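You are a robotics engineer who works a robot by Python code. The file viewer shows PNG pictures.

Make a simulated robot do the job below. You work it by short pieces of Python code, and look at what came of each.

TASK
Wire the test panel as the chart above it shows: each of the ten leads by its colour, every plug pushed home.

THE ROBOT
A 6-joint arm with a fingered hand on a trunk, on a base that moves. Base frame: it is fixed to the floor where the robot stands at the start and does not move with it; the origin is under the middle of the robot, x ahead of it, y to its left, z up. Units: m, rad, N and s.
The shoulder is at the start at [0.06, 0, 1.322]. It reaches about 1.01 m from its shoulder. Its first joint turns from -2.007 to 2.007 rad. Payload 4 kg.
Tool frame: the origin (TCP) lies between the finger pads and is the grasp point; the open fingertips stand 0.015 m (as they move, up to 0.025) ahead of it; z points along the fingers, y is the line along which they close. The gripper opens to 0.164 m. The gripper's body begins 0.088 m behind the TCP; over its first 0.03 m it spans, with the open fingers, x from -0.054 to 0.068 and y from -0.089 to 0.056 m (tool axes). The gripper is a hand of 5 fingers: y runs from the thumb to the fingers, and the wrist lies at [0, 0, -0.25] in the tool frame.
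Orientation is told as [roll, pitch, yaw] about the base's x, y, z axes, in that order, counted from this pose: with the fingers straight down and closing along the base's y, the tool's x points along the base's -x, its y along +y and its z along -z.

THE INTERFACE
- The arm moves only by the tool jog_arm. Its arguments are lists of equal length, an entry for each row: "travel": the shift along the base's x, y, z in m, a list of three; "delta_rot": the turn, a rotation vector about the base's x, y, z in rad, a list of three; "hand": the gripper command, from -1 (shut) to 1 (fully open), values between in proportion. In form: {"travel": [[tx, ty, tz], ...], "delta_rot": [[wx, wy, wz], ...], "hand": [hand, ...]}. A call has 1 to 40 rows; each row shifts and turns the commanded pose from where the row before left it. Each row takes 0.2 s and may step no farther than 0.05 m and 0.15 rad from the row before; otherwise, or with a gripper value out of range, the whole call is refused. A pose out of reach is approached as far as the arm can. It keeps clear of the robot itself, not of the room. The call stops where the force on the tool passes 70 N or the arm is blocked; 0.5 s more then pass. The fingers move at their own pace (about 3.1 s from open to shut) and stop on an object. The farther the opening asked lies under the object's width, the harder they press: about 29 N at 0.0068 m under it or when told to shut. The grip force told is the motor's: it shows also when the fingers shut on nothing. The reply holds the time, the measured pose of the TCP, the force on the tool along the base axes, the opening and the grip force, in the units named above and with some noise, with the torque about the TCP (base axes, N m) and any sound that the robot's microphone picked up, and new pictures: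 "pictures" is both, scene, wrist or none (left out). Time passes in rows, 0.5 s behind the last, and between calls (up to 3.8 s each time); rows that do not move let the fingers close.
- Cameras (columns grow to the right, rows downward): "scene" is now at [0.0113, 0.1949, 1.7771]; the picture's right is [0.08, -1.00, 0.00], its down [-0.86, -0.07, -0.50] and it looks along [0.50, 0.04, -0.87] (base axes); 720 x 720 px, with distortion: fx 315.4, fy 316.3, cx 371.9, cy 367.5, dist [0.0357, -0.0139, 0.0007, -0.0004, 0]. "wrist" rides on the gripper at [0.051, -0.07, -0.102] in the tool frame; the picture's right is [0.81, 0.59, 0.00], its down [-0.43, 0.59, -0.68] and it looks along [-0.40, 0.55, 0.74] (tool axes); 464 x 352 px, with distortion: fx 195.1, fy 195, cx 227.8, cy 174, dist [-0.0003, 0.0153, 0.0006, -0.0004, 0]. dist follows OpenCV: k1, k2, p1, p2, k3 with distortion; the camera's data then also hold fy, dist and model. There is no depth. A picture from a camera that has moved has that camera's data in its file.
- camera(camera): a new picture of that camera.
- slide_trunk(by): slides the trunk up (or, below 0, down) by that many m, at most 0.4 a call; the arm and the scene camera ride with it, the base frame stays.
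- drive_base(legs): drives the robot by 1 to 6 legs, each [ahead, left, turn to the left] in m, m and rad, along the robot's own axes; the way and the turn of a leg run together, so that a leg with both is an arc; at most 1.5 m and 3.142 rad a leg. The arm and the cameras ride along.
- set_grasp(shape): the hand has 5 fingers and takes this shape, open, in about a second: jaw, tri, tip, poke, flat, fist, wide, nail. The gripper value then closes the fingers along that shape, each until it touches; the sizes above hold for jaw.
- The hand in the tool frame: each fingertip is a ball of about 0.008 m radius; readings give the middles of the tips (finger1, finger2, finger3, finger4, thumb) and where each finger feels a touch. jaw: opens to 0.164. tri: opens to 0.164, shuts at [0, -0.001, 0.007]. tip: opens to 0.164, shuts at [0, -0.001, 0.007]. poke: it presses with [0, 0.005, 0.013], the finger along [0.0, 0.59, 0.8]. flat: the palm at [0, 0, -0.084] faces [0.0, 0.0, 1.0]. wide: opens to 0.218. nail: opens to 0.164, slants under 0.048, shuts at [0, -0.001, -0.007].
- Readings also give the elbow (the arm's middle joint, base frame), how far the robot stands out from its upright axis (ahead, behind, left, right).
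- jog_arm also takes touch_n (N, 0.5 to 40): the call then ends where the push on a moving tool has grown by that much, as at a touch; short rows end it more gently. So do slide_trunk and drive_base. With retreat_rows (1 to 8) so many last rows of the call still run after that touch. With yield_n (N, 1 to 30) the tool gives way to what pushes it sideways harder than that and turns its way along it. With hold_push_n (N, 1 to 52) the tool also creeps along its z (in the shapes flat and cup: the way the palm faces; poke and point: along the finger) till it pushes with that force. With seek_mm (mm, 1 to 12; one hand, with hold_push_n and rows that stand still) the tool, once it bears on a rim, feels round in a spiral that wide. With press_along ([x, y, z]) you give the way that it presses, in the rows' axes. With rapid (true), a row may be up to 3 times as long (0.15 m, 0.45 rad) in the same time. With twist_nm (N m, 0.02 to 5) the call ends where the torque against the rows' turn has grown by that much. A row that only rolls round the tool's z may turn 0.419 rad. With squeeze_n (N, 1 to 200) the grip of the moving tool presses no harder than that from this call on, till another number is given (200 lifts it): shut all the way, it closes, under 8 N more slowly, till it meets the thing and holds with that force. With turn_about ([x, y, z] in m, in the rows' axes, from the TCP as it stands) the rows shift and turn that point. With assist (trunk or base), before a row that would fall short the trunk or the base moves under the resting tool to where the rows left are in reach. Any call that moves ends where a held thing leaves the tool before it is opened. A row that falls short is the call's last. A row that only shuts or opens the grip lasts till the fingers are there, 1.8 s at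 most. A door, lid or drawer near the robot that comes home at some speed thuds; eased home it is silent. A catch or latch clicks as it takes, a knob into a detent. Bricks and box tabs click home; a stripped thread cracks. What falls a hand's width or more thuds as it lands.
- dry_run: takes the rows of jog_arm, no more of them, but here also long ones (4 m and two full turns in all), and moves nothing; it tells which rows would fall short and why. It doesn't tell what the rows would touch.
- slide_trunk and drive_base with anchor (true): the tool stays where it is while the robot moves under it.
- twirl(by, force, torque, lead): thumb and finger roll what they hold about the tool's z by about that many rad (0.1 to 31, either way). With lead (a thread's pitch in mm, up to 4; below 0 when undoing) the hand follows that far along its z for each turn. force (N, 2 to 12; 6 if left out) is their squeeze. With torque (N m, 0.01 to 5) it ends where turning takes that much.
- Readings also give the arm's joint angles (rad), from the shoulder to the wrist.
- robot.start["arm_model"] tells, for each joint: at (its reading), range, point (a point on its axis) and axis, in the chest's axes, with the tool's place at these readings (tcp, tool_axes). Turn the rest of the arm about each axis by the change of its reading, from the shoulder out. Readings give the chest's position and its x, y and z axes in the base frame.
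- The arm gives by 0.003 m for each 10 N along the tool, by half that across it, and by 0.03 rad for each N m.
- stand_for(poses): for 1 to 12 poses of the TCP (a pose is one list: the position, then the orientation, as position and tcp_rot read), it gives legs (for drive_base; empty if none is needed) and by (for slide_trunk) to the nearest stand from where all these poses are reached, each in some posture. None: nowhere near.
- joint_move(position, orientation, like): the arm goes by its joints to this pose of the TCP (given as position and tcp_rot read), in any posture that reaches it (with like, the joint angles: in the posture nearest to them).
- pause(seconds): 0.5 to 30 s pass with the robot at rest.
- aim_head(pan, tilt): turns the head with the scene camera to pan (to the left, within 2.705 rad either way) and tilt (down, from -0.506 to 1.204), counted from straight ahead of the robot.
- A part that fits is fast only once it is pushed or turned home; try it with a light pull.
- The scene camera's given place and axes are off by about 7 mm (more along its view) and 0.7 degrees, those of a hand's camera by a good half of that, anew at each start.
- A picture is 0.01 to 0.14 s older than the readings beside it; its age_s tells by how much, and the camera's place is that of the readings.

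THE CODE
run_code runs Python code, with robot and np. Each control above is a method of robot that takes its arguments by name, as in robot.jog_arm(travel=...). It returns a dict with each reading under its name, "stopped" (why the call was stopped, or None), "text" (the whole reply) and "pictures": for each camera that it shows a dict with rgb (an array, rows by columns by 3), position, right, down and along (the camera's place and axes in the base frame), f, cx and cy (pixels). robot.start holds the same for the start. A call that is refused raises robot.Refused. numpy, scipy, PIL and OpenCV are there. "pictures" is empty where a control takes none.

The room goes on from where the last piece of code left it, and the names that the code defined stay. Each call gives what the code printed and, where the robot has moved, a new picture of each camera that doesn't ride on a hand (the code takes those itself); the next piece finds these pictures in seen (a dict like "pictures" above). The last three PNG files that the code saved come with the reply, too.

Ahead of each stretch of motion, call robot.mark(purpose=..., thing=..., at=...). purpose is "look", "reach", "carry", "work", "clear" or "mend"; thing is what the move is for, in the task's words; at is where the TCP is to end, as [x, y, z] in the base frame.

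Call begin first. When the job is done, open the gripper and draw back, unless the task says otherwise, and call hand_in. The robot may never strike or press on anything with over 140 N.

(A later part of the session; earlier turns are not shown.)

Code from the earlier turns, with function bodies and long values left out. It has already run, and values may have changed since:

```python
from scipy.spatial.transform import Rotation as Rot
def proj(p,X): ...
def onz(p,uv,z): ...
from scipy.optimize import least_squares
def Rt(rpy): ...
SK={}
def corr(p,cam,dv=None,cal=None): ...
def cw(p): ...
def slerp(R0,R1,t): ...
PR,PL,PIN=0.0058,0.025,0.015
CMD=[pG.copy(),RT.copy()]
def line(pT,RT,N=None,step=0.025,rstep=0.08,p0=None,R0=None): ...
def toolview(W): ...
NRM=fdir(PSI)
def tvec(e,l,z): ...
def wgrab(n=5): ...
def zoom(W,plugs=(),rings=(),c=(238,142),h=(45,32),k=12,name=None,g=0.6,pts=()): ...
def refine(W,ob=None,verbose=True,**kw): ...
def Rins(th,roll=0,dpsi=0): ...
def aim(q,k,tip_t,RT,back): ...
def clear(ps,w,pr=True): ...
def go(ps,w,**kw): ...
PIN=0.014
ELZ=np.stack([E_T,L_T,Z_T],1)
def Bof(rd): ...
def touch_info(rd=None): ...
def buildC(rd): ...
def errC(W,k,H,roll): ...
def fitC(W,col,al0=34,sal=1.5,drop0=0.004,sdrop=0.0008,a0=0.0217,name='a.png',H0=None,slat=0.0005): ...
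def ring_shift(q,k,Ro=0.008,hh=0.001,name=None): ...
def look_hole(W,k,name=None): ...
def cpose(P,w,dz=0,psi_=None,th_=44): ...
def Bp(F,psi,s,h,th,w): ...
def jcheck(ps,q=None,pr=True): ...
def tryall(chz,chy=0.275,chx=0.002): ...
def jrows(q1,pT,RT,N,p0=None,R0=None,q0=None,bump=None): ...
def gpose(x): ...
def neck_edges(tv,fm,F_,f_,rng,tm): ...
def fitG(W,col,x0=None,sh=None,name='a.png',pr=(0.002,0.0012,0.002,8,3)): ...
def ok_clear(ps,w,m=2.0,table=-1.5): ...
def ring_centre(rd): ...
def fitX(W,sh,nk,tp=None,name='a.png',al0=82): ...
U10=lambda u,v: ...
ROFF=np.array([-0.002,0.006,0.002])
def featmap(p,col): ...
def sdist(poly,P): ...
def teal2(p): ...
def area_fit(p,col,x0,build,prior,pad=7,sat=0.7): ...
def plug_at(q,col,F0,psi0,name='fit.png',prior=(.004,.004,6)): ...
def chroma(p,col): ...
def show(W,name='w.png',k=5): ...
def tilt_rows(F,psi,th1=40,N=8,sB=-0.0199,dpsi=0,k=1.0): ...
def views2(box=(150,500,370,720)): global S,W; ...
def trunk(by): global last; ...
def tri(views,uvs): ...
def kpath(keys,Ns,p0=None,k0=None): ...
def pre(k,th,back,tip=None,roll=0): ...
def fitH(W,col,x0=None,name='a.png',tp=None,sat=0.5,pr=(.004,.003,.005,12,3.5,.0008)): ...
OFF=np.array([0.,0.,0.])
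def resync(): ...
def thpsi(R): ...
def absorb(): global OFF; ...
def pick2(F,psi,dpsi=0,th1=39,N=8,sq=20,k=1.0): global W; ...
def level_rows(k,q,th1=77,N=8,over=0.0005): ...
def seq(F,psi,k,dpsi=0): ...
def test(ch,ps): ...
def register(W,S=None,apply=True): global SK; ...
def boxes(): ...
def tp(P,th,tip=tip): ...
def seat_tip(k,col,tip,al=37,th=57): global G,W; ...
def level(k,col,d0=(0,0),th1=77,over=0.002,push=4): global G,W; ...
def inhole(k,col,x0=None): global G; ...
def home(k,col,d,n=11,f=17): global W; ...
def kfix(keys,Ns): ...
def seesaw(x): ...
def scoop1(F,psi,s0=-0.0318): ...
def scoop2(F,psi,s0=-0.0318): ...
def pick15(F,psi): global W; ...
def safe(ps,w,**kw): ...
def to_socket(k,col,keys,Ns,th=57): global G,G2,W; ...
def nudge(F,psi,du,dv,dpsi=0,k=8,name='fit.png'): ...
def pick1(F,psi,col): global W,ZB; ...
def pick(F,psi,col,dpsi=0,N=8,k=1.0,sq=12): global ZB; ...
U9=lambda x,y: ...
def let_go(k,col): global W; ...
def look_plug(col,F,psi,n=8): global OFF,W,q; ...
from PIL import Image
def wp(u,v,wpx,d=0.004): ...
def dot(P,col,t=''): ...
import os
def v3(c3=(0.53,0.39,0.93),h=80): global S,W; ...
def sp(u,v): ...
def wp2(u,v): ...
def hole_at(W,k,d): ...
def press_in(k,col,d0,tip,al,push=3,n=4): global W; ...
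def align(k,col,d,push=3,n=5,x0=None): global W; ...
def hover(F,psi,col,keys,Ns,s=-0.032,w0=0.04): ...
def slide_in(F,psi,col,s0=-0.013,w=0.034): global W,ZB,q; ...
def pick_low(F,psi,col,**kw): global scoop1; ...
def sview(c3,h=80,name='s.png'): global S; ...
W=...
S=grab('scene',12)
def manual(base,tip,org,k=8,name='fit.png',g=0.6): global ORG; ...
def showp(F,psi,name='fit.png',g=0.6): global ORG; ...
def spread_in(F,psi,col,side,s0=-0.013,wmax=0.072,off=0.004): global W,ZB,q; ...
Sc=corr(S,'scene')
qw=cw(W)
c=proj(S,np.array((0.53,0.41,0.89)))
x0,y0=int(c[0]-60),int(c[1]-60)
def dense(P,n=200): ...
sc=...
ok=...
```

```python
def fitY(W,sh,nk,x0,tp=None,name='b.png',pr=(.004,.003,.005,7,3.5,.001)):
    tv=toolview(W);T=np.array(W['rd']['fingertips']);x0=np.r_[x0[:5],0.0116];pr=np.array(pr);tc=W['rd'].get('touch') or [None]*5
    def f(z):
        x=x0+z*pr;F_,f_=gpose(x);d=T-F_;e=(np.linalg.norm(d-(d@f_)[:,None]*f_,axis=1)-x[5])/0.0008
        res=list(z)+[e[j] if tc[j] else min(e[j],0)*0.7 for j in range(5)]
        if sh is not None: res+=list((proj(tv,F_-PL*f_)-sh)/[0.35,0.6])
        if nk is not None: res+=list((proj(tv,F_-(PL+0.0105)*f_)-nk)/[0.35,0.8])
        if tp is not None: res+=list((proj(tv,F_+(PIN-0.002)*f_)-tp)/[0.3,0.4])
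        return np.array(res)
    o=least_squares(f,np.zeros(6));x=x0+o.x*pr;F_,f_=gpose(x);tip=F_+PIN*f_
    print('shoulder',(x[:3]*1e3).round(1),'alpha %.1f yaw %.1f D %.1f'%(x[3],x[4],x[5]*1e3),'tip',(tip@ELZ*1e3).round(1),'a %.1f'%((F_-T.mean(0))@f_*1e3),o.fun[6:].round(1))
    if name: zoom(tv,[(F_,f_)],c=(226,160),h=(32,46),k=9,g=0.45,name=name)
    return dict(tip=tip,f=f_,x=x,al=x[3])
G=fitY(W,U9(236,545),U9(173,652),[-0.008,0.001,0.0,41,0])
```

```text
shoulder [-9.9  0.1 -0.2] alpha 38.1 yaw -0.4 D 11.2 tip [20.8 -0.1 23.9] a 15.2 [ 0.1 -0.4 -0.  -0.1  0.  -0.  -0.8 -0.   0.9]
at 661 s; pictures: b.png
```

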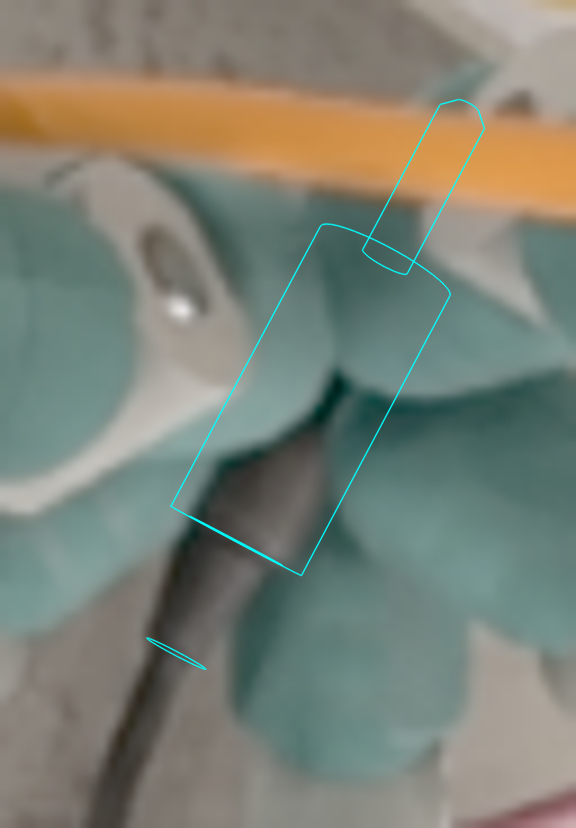

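```python
tipP=tvec(0.0206,0.0005,0.0243)
print(seat_tip('regE','black',tipP,al=39,th=57))
```

```text
clearance mm {'batP': (np.float64(6.3), 6), 'regE': (np.float64(3.0), 6)} of 7
rows 7 max joint step 0.04 ik err 0.0000 q end [ 0.62  0.42  2.    1.91  0.52 -0.42] j5 min 0.52 j6 -0.46 -0.42
   cmd-meas mm [-0.  -1.3  0. ] rot mrad [ 6. 10.  5.]
[0.6282, 0.3771, 0.8546] [-1.6, 0.5, 0.8] stopped in row 6: 
T [-10.1 -10.1   2.7] [-10.2  10.7   4. ] r [13.5  8.8 14.3 14.8 11.5] g 12.3 | o1 [-3.4 -0.1  6.2] | o2 [-1.1  3.5  4.5] | o3 [2.3 4.9 0. ] | o4 [ 1.3 -5.  -0.4]
ring [1.1 1.1] [0.41 0.23] 21 hole [-0.6 -3.9] 12
refine ['batM', 'regE'] [-0.7  0.8  0.6 -0.   0.1 -0.8] max res 4.0
tip: in -1.3 up -0.4 left -0.5 | if on the face: up -2.1 left -1.3 | if at hole height: in -1.5 left -0.3 | B back 35.5 up -14.5 left -0.7 | plug pitch 18.3 yaw 0.0
True
at 662 s; pictures: scene, a.png
```

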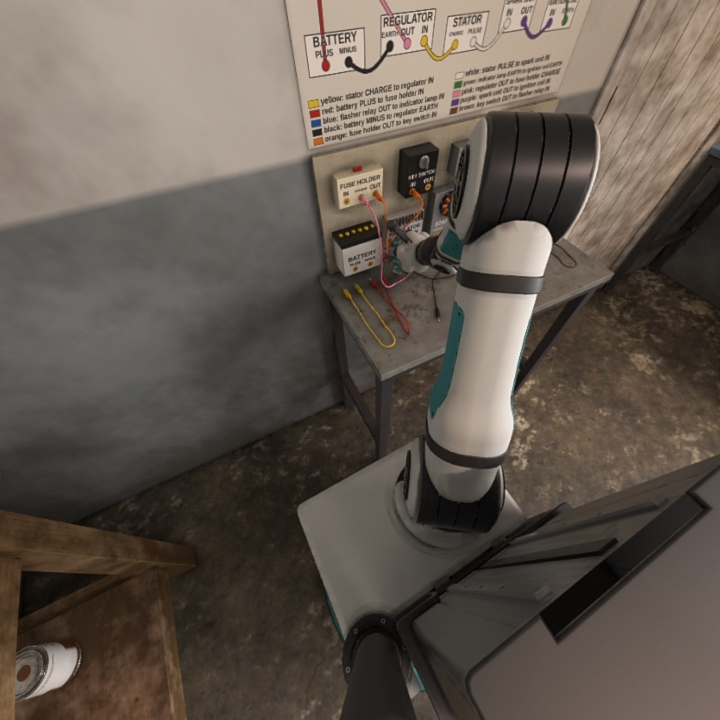

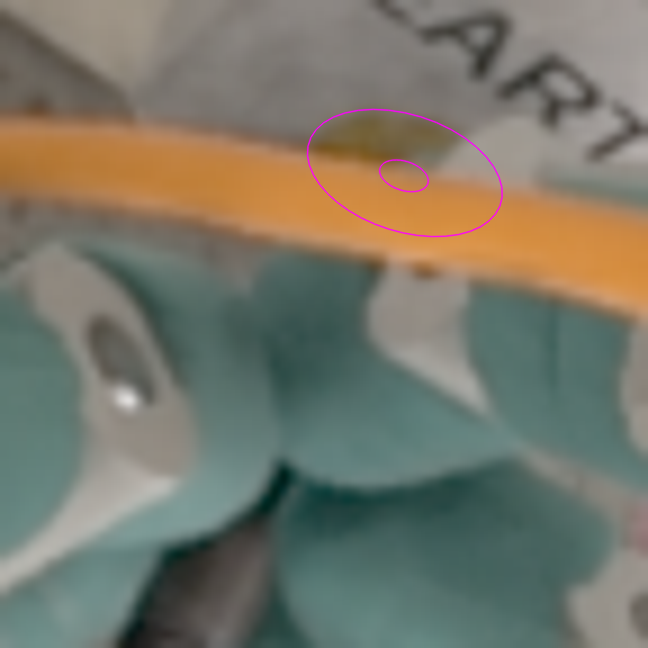

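```python
R1=Rins(77,0);print(clear([(SK['regE']-b*NRM+[0,0,0.007],R1) for b in(0.03,0.022,0.018)],0.012))
fl=level('regE','black',d0=(0.0015,0.001),over=0.005,th1=77);print(fl)
zoom(toolview(W),[],c=(226,160),h=(32,46),k=9,g=0.4,name='b.png')
```

```text
clearance mm {'batP': (np.float64(1.9), 2), 'regE': (np.float64(-1.6), 2)} of 3
{'batP': (np.float64(1.9), 2), 'regE': (np.float64(-1.6), 2)}
shift [0.  0.2 7.8]
   cmd-meas mm [0. 0. 0.] rot mrad [-0.  7.  7.]
[0.63, 0.3769, 0.86] [-0.9, -0.4, 0.3] stopped in row 10: the held thing left the tool; the commanded pose is now the measured one 0.0205
T [-9.  -7.4  2.7] [-9.  9.  3.] r [11.9  7.3 11.7 12.8  9.1] g 12.3 | o4 [ 3.  -1.9  0.1]
no ring
refine [] [0. 0. 0. 0. 0. 0.] max res None
shoulder [-4.8  1.7  0.2] alpha 46.6 yaw 4.7 D 10.1 tip [21.9  4.8 28.4] sd [2.7 1.8 3.1] a 20.3 [ 0.9  0.1  0.1 -1.3 -3.2] dil 0.90
tip: in 1.7 up 18.3 left 2.8 | if on the face: up 19.4 left 3.5 | if at hole height: in 29.9 left -8.5 | B back 30.3 up -5.3 left -0.9 | plug pitch 29.2 yaw 4.5
True
at 666 s; pictures: scene, a.png, b.png
```

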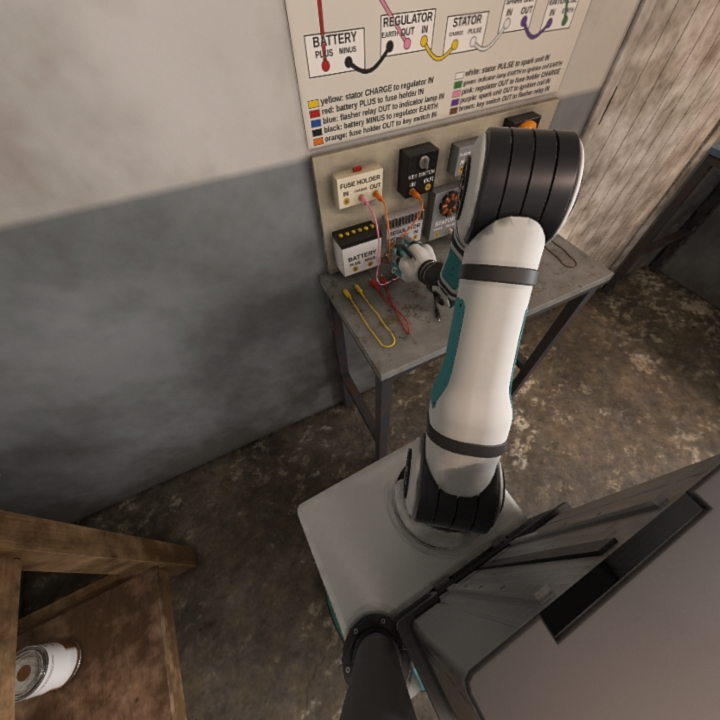

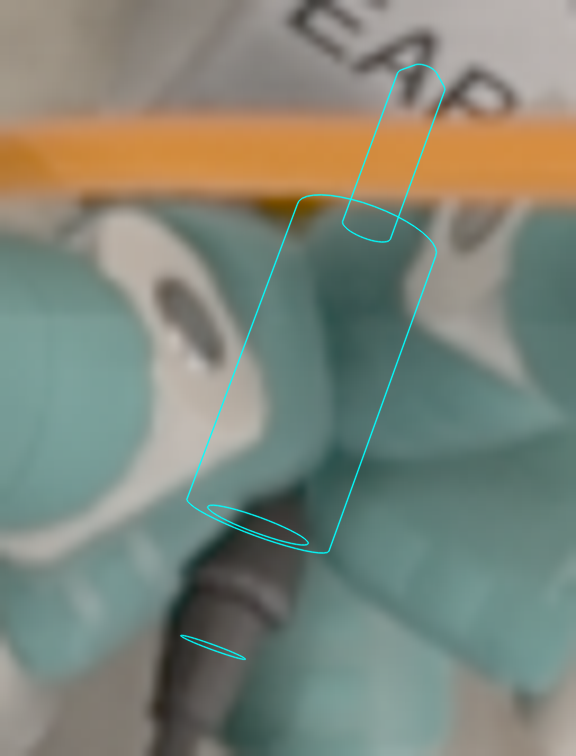

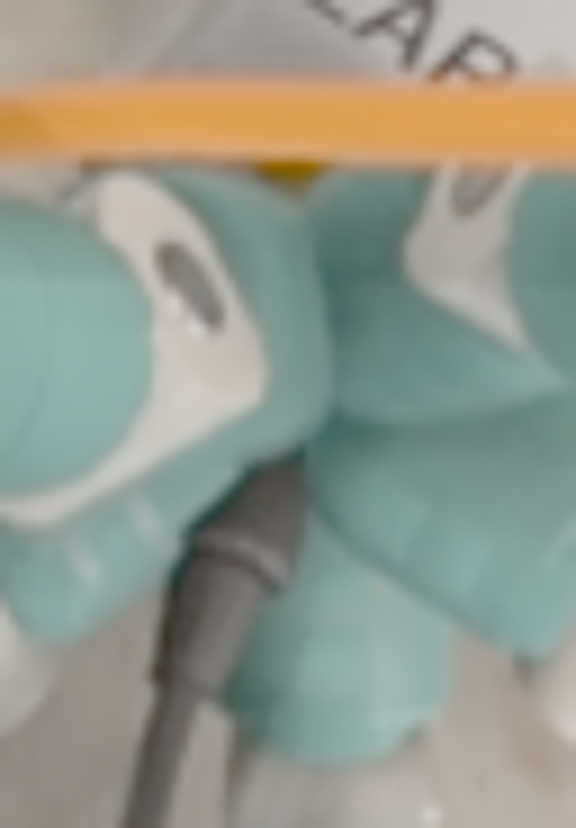

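```python
last=r=robot.pause(seconds=0.5);print(r['position'],r['contact_force'],r.get('mean force'),r['width'],r['grasp_force']);touch_info();print(r['fingertips'],r['touch'])
W=wgrab(12);zoom(toolview(W),[],c=(226,165),h=(36,46),k=11,g=0.4,name='b.png')
Image.fromarray(np.clip(255*(W['rgbf']/255)**0.6,0,255).astype(np.uint8)).resize((1160,880),Image.BICUBIC).save('w.png');sview((0.6,0.38,0.86),35)
```

```text
[0.6295, 0.3768, 0.8601] [-2.6, -0.2, -0.7] [-2.23, -0.18, -0.08] 0.017 11.3
T [-9.  -7.6  4.3] [-9.   8.2  4.8] r [12.   7.3 11.8 12.2  8.6] g 11.3 | o4 [ 3.4 -1.3 -1. ]
[[0.0113, -0.0039, 0.0037], [0.0051, 0.0052, 0.0024], [-0.0062, 0.01, 0.0043], [-0.0111, -0.005, 0.0048], [0.0004, -0.0086, 0.0027]] [None, None, None, [-0.0075, -0.0048, 0.0038], None]
at 669 s; pictures: scene, b.png, w.png, s.png
```

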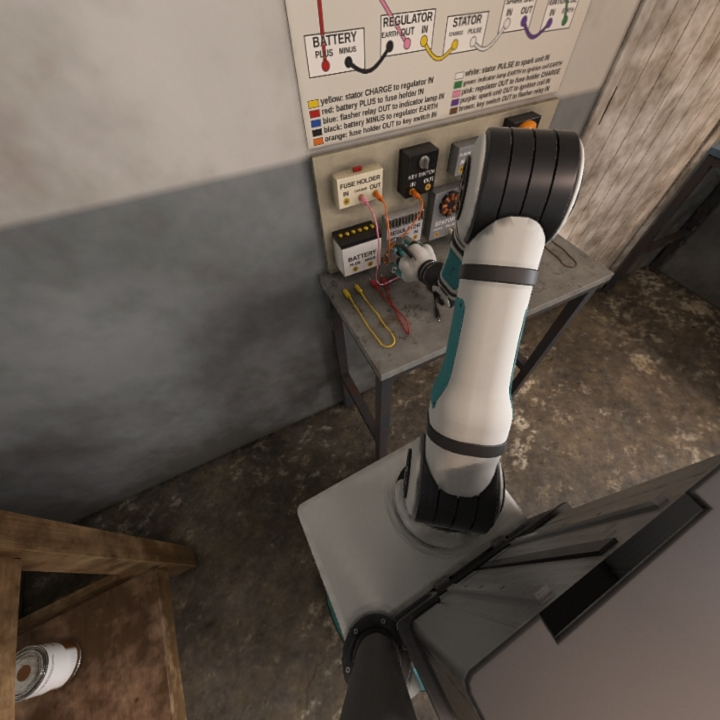

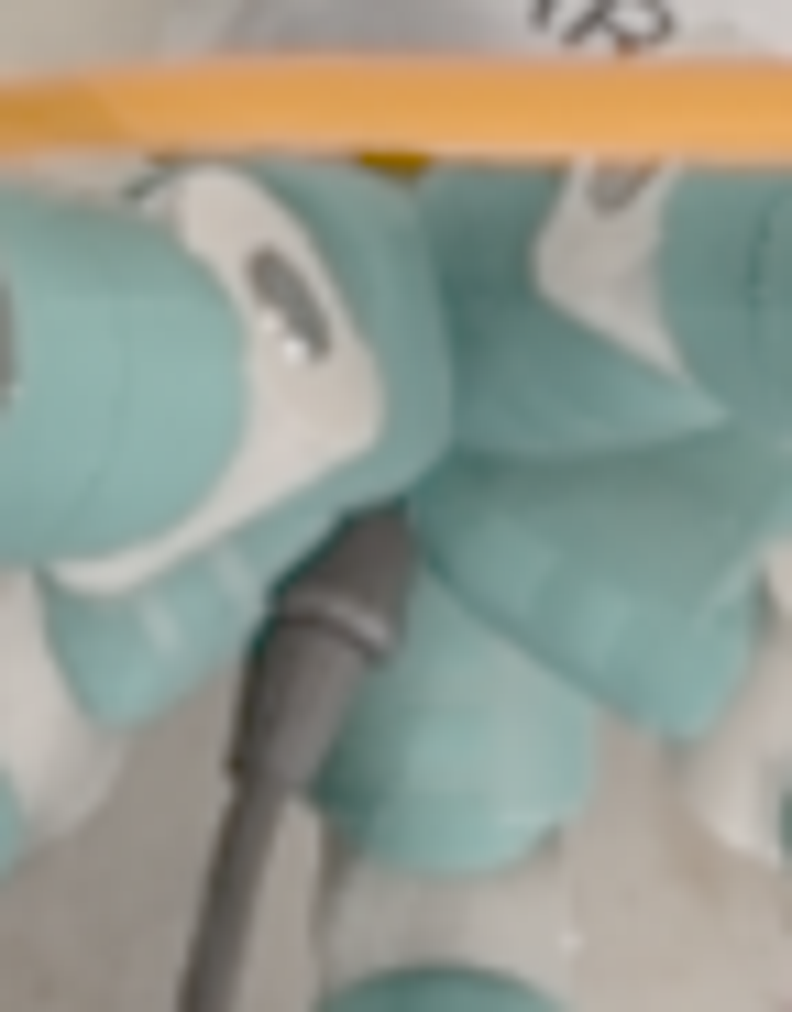

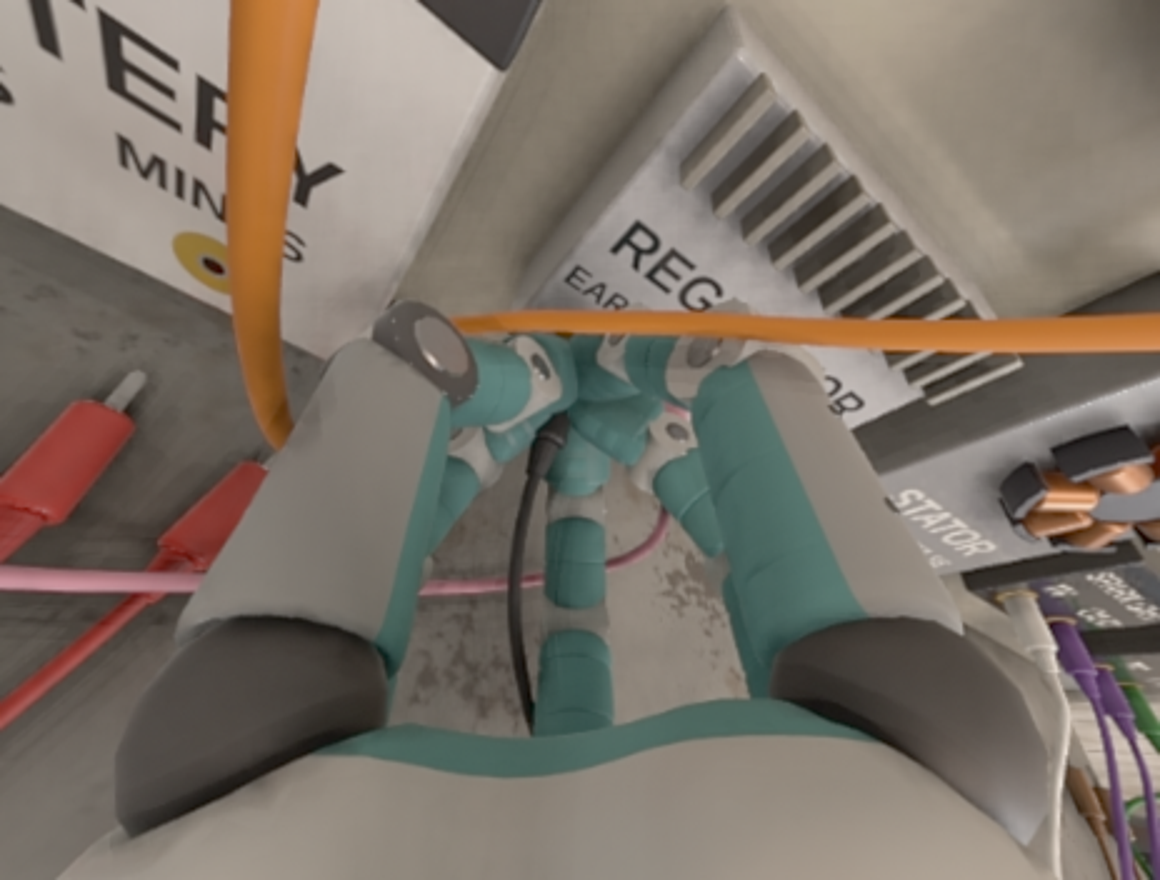

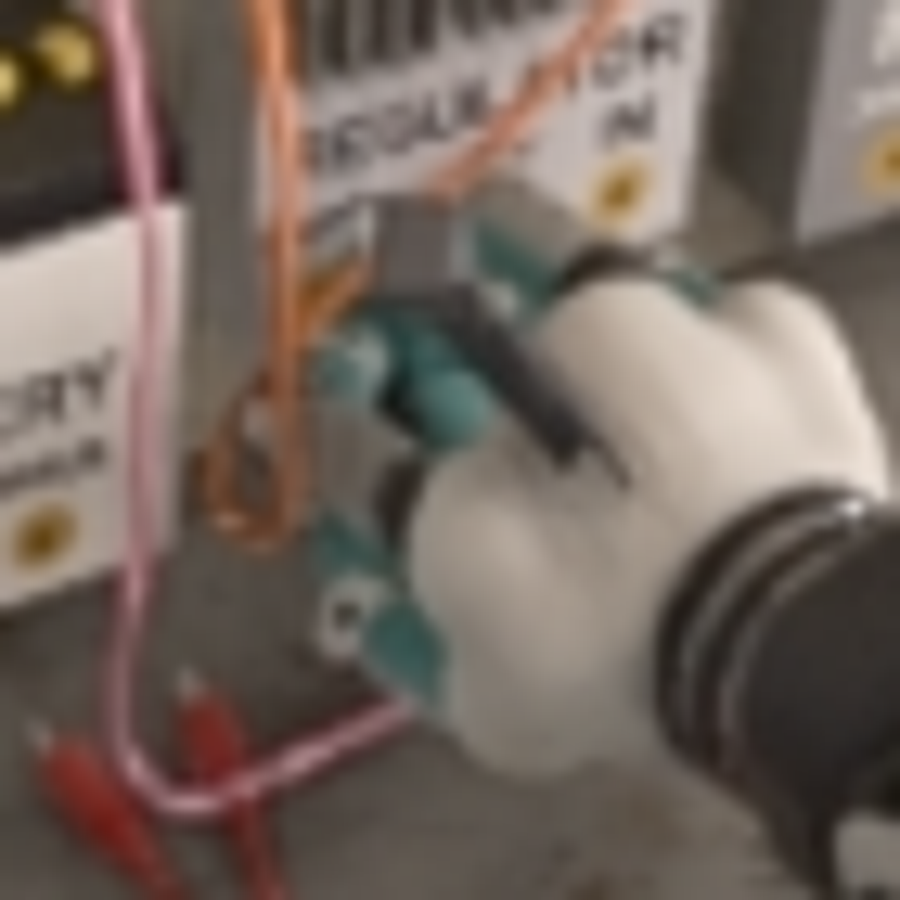

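```python
resync();p0,R0=CMD[0].copy(),CMD[1].copy();x0=np.array(last['position'])
ps=[(p0+np.array([0,0.0006,0.003])*t,R0) for t in(0.35,0.7,1,1)]
robot.mark(purpose='work',thing='black plug',at=ps[-1][0].tolist())
r=go(ps,0.0,hold_push_n=4,press_along=NRM.tolist(),squeeze_n=12);print(r['position'],(np.array(r['position'])-x0)*1e3,r['contact_force'],r['stopped'],r['width'],r.get('heard'));touch_info();resync()
W=wgrab(12);zoom(toolview(W),[],c=(226,165),h=(36,46),k=11,g=0.4,name='b.png')
```

```text
cmd-meas mm [0. 0. 0.] rot mrad [-4.  3.  3.]
[0.6303, 0.3777, 0.8625] [0.8 0.9 2.4] [-5.6, 0.3, -2.5] None 0.0168 None
T [-9.  -7.6  4.3] [-9.   8.2  4.8] r [11.   7.  11.8 12.2  8.6] g 11.8 | o4 [ 2.5 -2.5 -0.3]
at 670 s; pictures: scene, b.png
```

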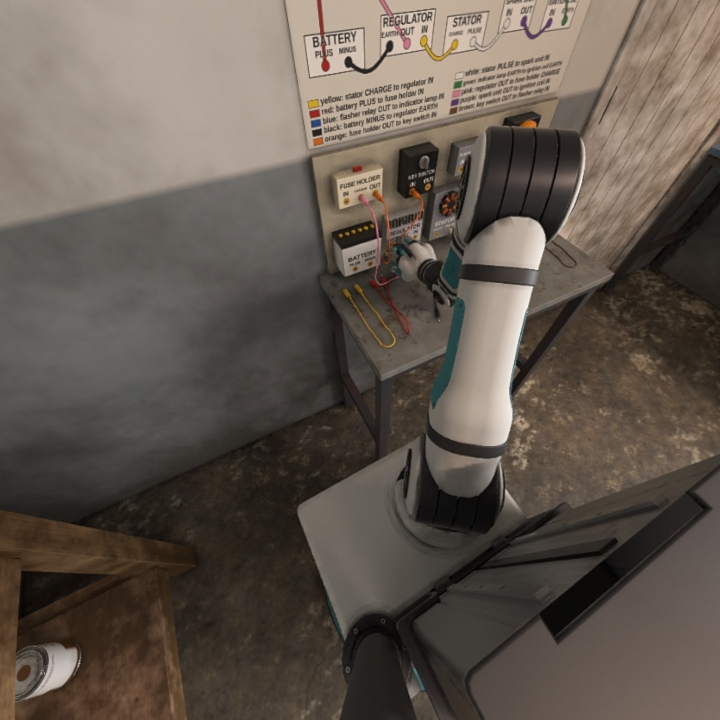

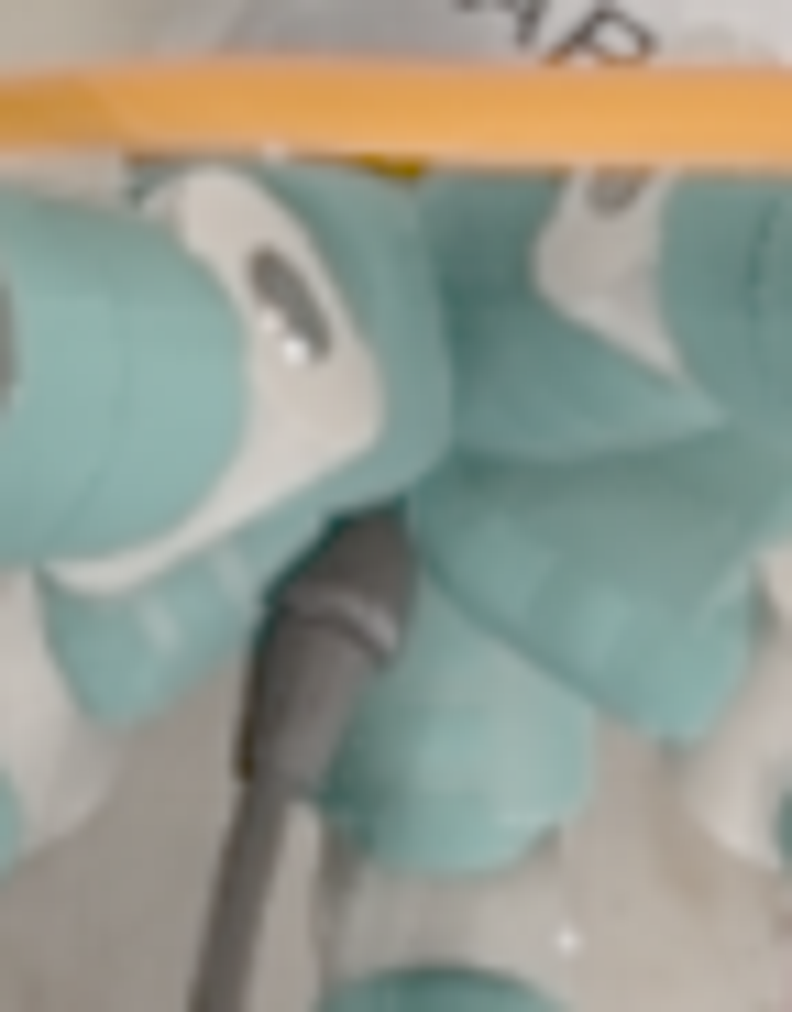

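```python
for th in(77,80,83): print(th,clear([(SK['regE']-b*NRM+[0,0,0.009],Rins(th,0)) for b in(0.03,0.022,0.019)],0.012,pr=False))
def home2(k,col,d,dth=0,n=11,f=17):
    global W
    p0,R0=CMD[0].copy(),CMD[1].copy();b=Bof(last);R1=Rot.from_rotvec(np.radians(dth)*np.cross(NRM,[0,0,1.])).as_matrix()@R0
    ps=[]
    for i in range(n):
        t=min(i+1,3)/3;R=slerp(R0,R1,t);ps.append((p0+d*t+R0@b-R@b,R))
    print('theta',thpsi(R0)[1].round(1),thpsi(R1)[1].round(1))
    robot.mark(purpose='work',thing=col+' plug',at=(p0+0.012*NRM).tolist())
    r=go(ps,0.0,hold_push_n=f,press_along=NRM.tolist(),squeeze_n=16);print(r['position'],r['contact_force'],r['stopped'],'HEARD',r.get('heard'));touch_info()
    CMD[0]=np.array(r['position'])-OFF-0.0003*np.array(r['contact_force'])+0.001*NRM;CMD[1]=Rot.from_rotvec(ROFF).as_matrix()@Rt(r['tcp_rot'])
    return r.get('heard')=='snap'
R1=Rot.from_rotvec(np.radians(3)*np.cross(NRM,[0,0,1.])).as_matrix()@CMD[1];print(thpsi(CMD[1]),thpsi(R1))
```

```text
77 {'batP': (np.float64(2.6), 2), 'regE': (np.float64(-0.6), 2)}
80 {'batP': (np.float64(3.1), 2), 'regE': (np.float64(0.0), 2)}
83 {'batP': (np.float64(3.7), 2), 'regE': (np.float64(0.7), 2)}
(np.float64(-1.6830471345633107), np.float64(76.88702583870594)) (np.float64(-1.6830781385674682), np.float64(79.8870105229039))
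at 670 s; pictures: none, as the robot has not moved
```

```python
ok=home2('regE','black',np.array([0,0.0003,0.002]),dth=2);print(ok)
W=wgrab(6);zoom(toolview(W),[],c=(226,165),h=(36,46),k=11,g=0.4,name='a.png')
if ok: let_go('regE','black');v3((0.53,0.38,0.88),h=70)
```

```text
theta 76.9 78.9
   cmd-meas mm [0. 0. 0.] rot mrad [-2.  1.  5.]
[0.6371, 0.3767, 0.8644] [-16.4, -0.5, -0.9] None HEARD None
T [-9.  -7.6  4.3] [-9.   8.2  4.8] r [10.2  7.  11.8 12.2  7.3] g 15.8 | o4 [ 1.6 -2.2  2.7]
False
at 672 s; pictures: scene, a.png
```

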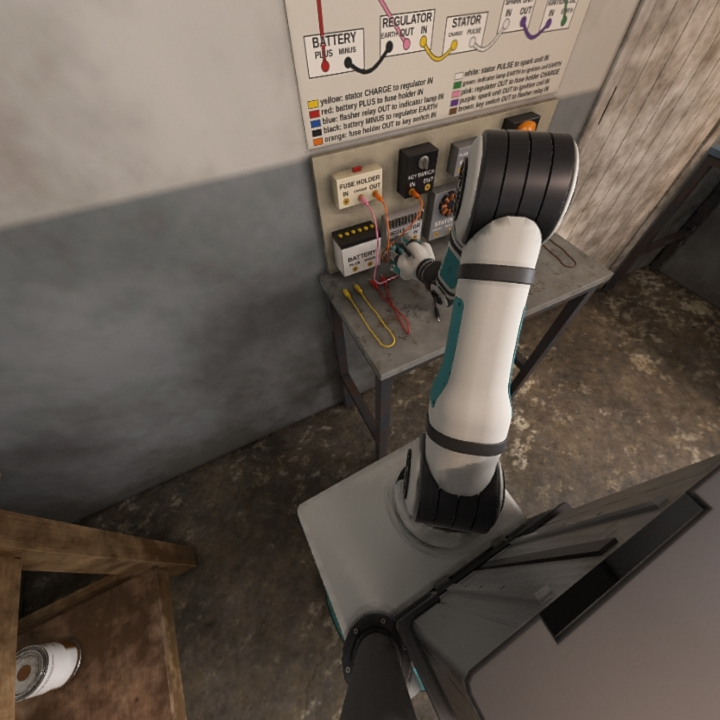

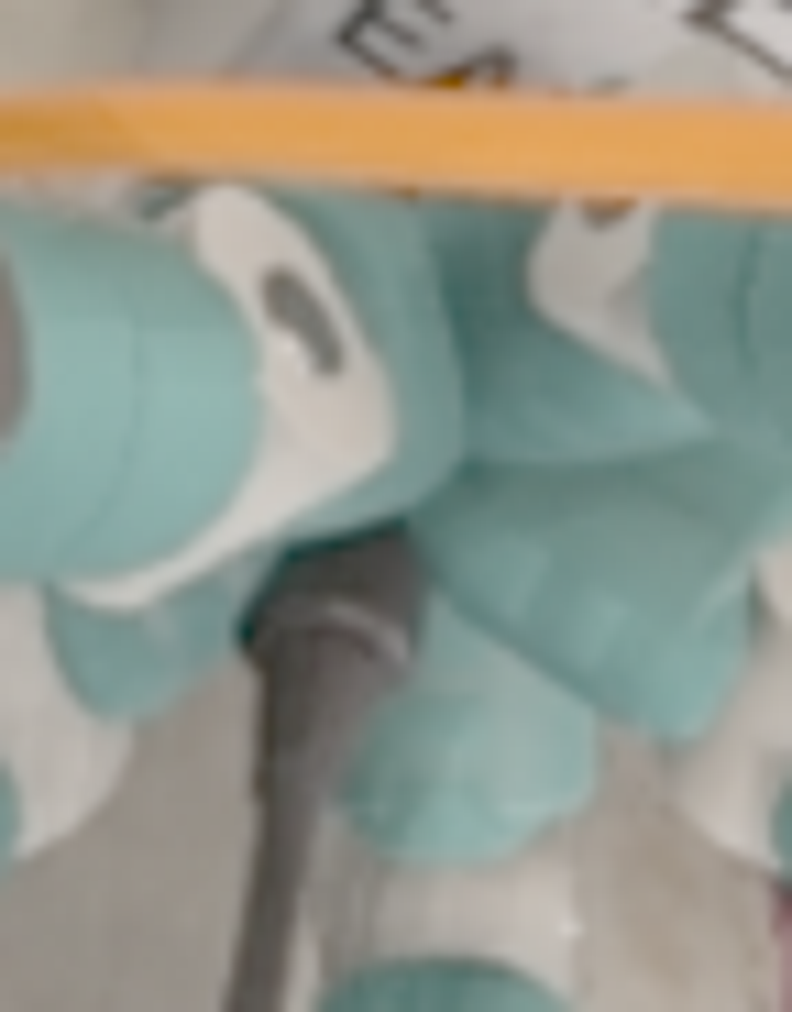

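```python
ok=home2('regE','black',np.zeros(3),n=7,f=22);print(ok)
W=wgrab(6);zoom(toolview(W),[],c=(226,165),h=(36,46),k=11,g=0.4,name='a.png')
if ok: let_go('regE','black');v3((0.53,0.38,0.88),h=70)
```

```text
theta 78.6 78.6
   cmd-meas mm [0. 0. 0.] rot mrad [-0.  7.  1.]
[0.6452, 0.3774, 0.866] [-16.9, -0.9, 0.6] None HEARD snap
T [-9.  -7.6  4.3] [-9.   8.2  4.8] r [10.2  7.  11.8 12.2  7.3] g 16.5 | o4 [ 1.5 -2.3  2.2]
True
   cmd-meas mm [-1.3 -1.3  2.1] rot mrad [ 1. 13.  1.]
[0.6206, 0.3798, 0.8677] [0.8, -0.3, -0.1]
at 675 s; pictures: scene, b.png, s.png, w.png
```

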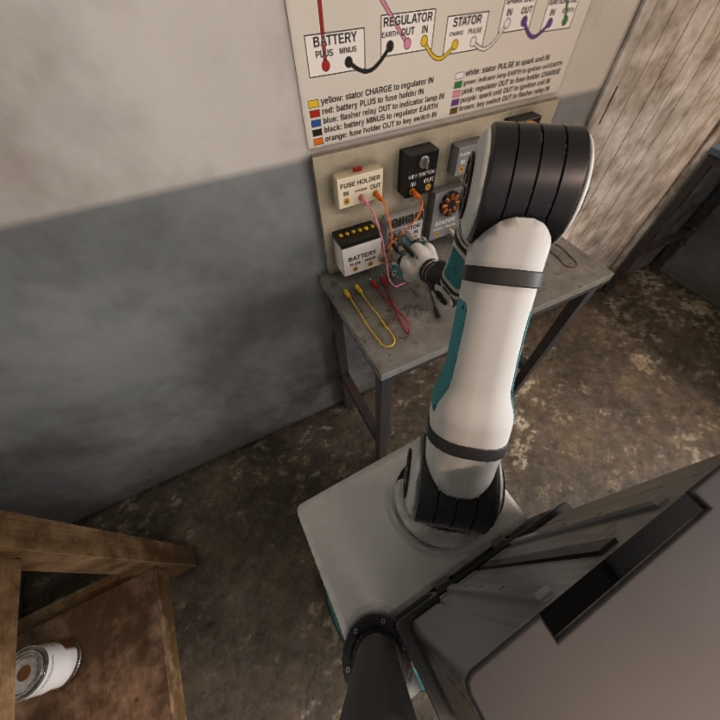

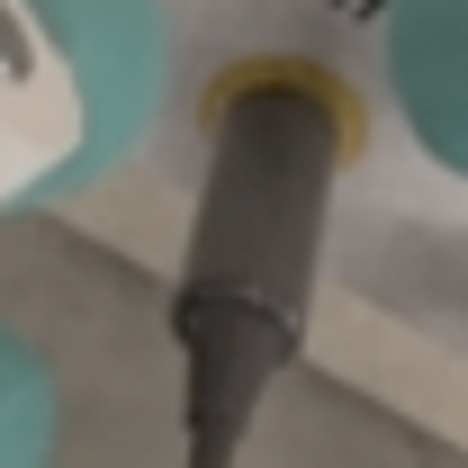

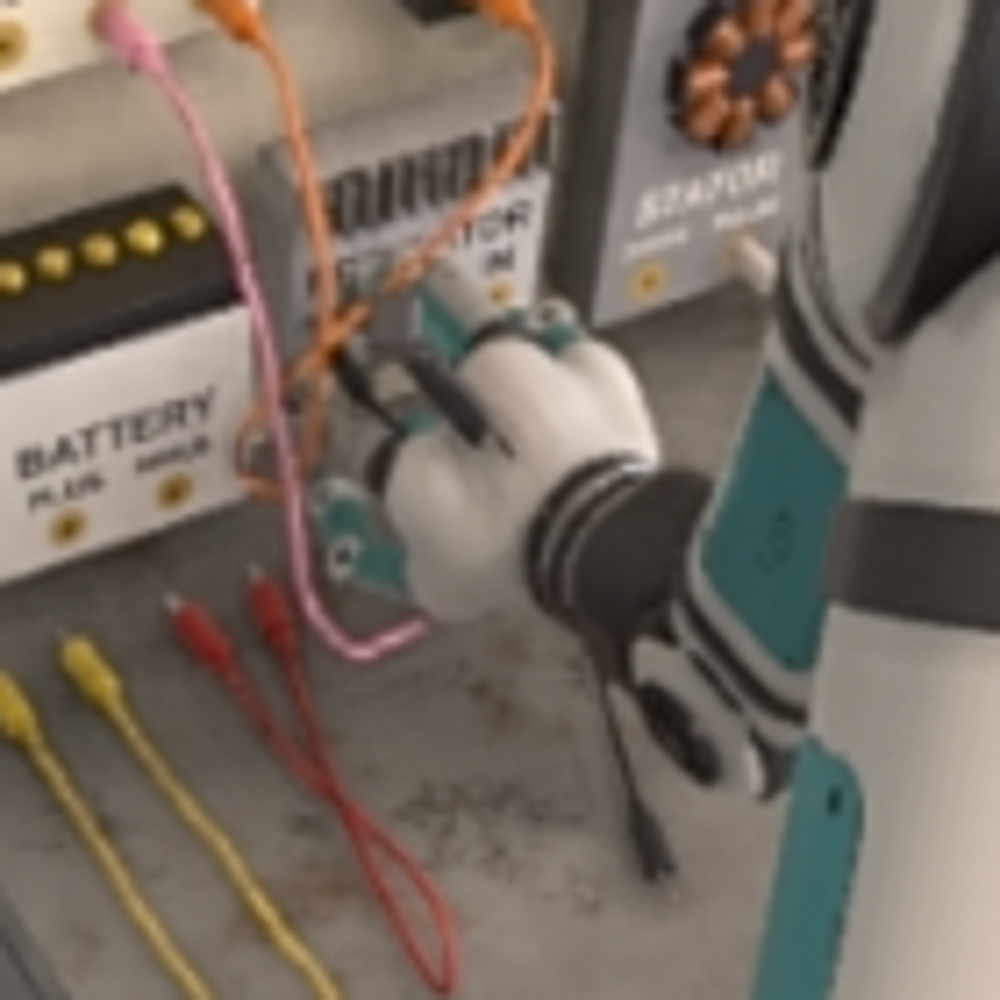

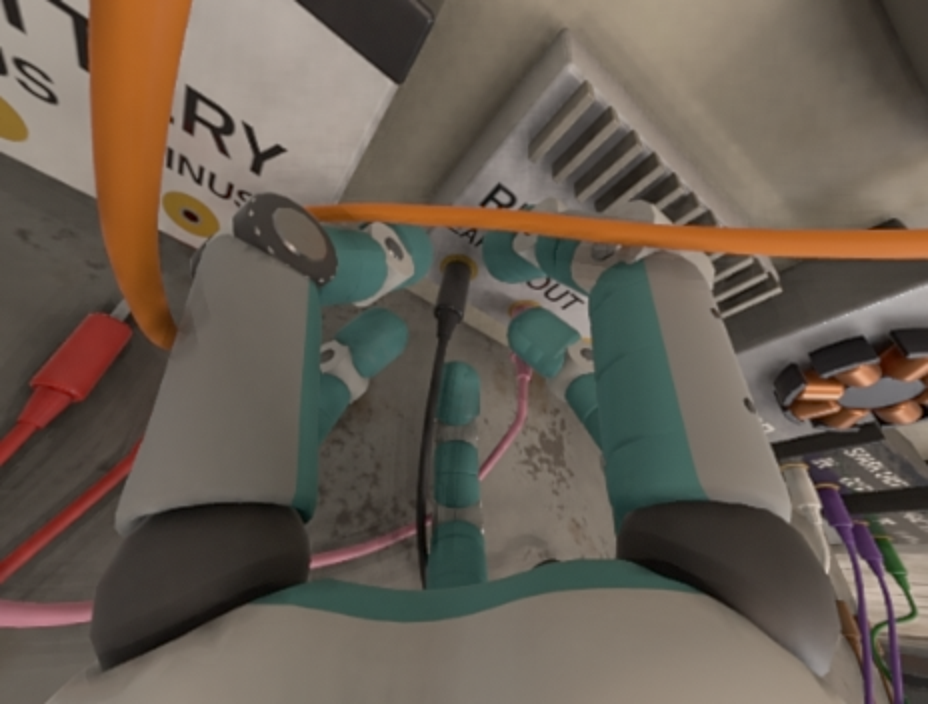

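```python
def check_home(k,W_=None,name='b.png'):
    W_=W_ or wgrab(8);q=refine(W_,verbose=False)
    zoom(q,[(SK[k],NRM)],rings=[SK[k]],c=proj(q,SK[k]-0.015*NRM),h=(26,26),k=14,g=0.5,name=name)
check_home('regE')
```

```text
at 675 s; pictures: b.png
```

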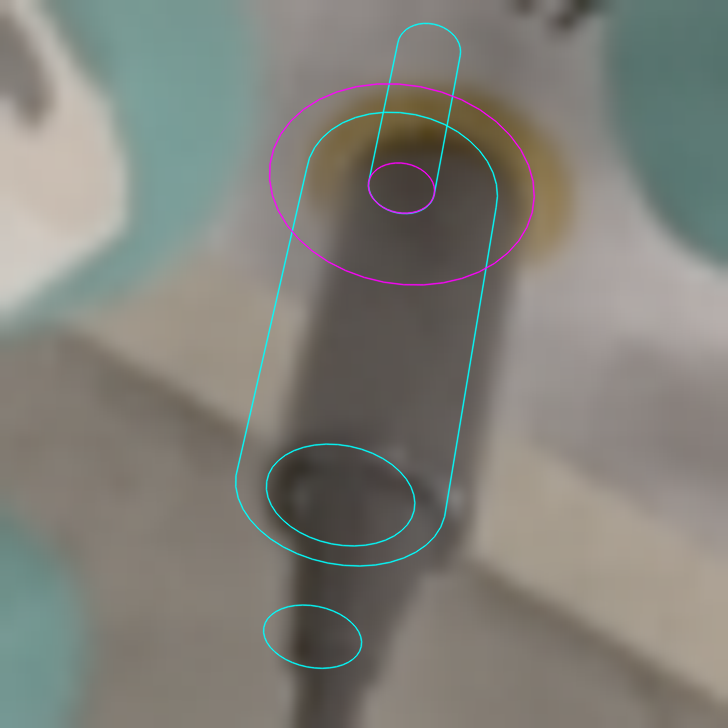

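```python
tv=toolview(W)
def lens(k,P,th=79.5):
    R=Rins(th,0);f=lambda X:proj(tv,R.T@(X-np.array(P)))
    return np.linalg.norm(f(SK[k])-f(SK[k]-PL*NRM)).round(2),f(SK[k]).round(1)
print(lens('regOUT',[0.6117,0.3376,0.8719]),lens('fuseCH',[0.6087,0.4725,1.0257]),lens('regE',[0.6206,0.3798,0.8677],81),PL,PR,PIN)
fs=sorted(os.listdir('pics'));print(len(fs),fs[-8:])
W=wgrab(16);zoom(W,[],c=(226,146),h=(22,26),k=18,g=0.5,name='b.png')
```

```text
(np.float64(20.14), array([220.3, 129.5])) (np.float64(19.35), array([224.4, 124.6])) (np.float64(20.88), array([225.3, 135.8])) 0.025 0.0058 0.014
3212 ['996_wrist.json', '996_wrist.png', '997_wrist.json', '997_wrist.png', '998_wrist.json', '998_wrist.png', '999_wrist.json', '999_wrist.png']
at 675 s; pictures: b.png
```

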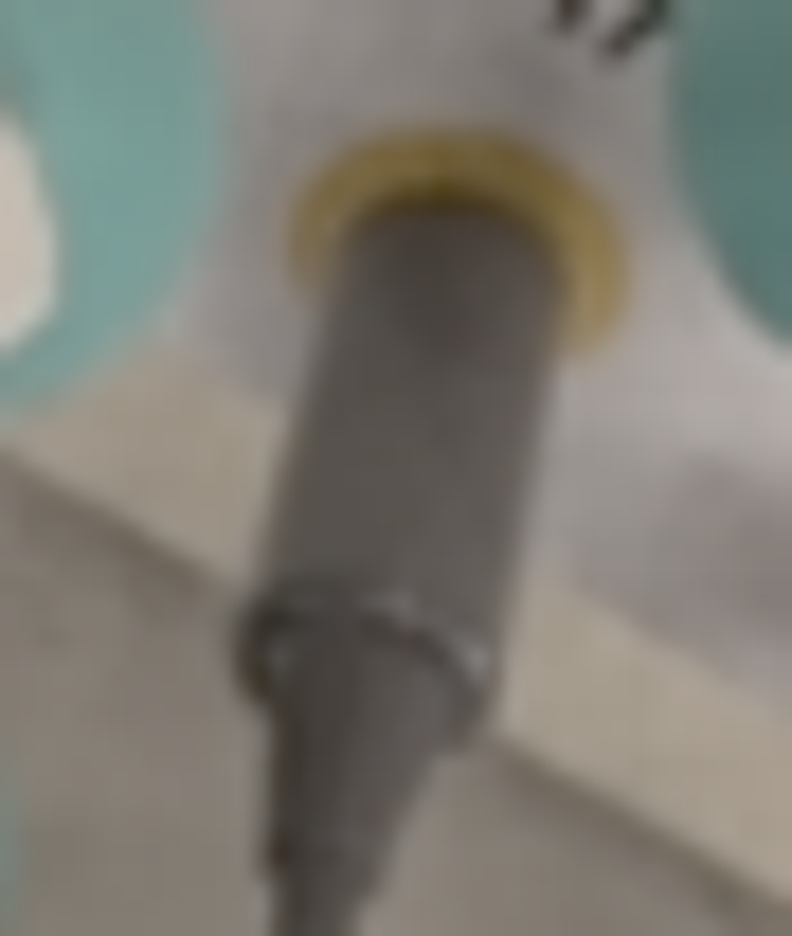

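```python
def repush(k,col,uv,back=0.033,f=20,th=79):
    global W
    q=cw(W);d=np.array(uv)-proj(q,SK[k]);print('ring offset',d.round(1));refine(W,{k:(np.array(uv),0.2)})
    R1=Rins(th,0);p1=aim(W['q'],k,tvec(-0.002,0.0005,0.004),R1,back);print(((p1-CMD[0])*1e3).round(1))
    ps=line(p1,R1,N=3)+[(p1,R1)]*3
    robot.mark(purpose='work',thing=col+' plug',at=(p1+0.005*NRM).tolist())
    r=go(ps,[0.036,0.028,0.02,0.01,0.0,0.0],squeeze_n=14);print(r['position'],r['contact_force'],r['width']);touch_info()
    return r
r=repush('regE','black',(229.05,133.7));W=wgrab(6);zoom(toolview(W),[],c=(226,160),h=(36,46),k=9,g=0.4,name='a.png')
```

```text
ring offset [ 2.9 -0.3]
refine ['regE'] [-2.2  0.2  0.  -0.1 -0.5 -0.1] max res 0.4
[ 4.  -1.8 -6.9]
   cmd-meas mm [2.4 0.4 0.6] rot mrad [ 0. 14.  5.]
[0.6232, 0.3772, 0.8607] [-2.0, 0.5, 0.3] 0.0087
T [-8.5 -5.4  5.3] [-8.4  6.2  5.7] r [ 8.2  9.  10.1 10.4 10.7] g 8.7 | o1 [-3.8 -0.8  3.8] | o2 [-0.8  5.6  3. ] | o3 [ 4.4  3.6 -0.1] | o4 [ 4.1 -3.9 -0.7] | o5 [-1.3 -6.   2.2]
at 678 s; pictures: scene, a.png
```

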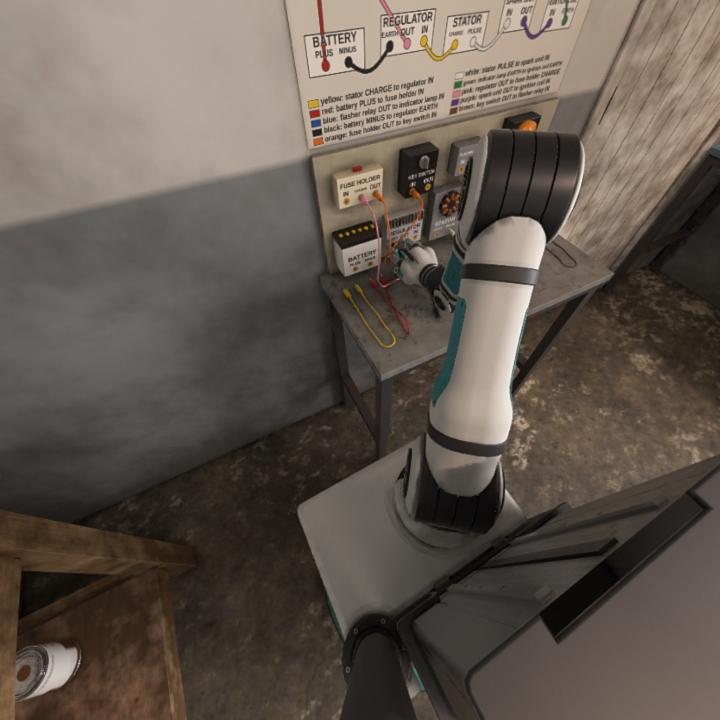

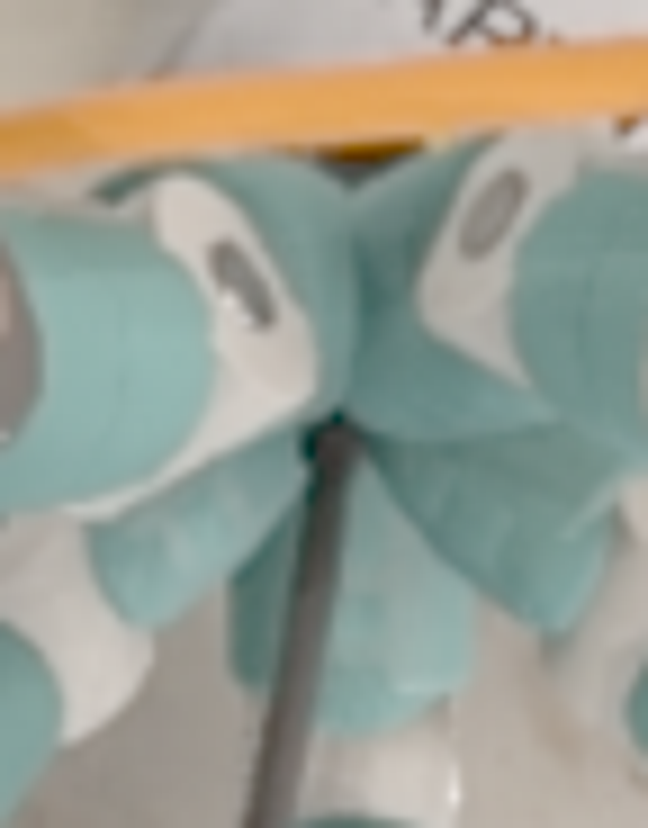

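```python
ok=home2('regE','black',np.zeros(3),n=10,f=22)
let_go('regE','black');W=wgrab(16);zoom(W,[],c=(226,140),h=(22,26),k=18,g=0.5,name='b.png')
```

```text
theta 79.0 79.0
   cmd-meas mm [0. 0. 0.] rot mrad [-0. 15.  6.]
[0.6253, 0.3769, 0.8615] [-22.0, 1.3, 3.2] None HEARD None
T [-8.5 -5.4  5.3] [-8.4  6.2  5.7] r [ 7.6  7.7 10.1 10.4  9.2] g 16.6 | o1 [-3.5 -0.8  3.7] | o2 [-1.5  3.6  3.7] | o3 [ 4.8  4.3 -0.4] | o4 [ 3.6 -3.9  1.4] | o5 [-3.2 -4.3  2. ]
   cmd-meas mm [-0.9  0.5  0.8] rot mrad [-8.  5. -9.]
[0.6018, 0.3768, 0.8637] [0.0, -0.1, 0.0]
at 681 s; pictures: scene, b.png
```

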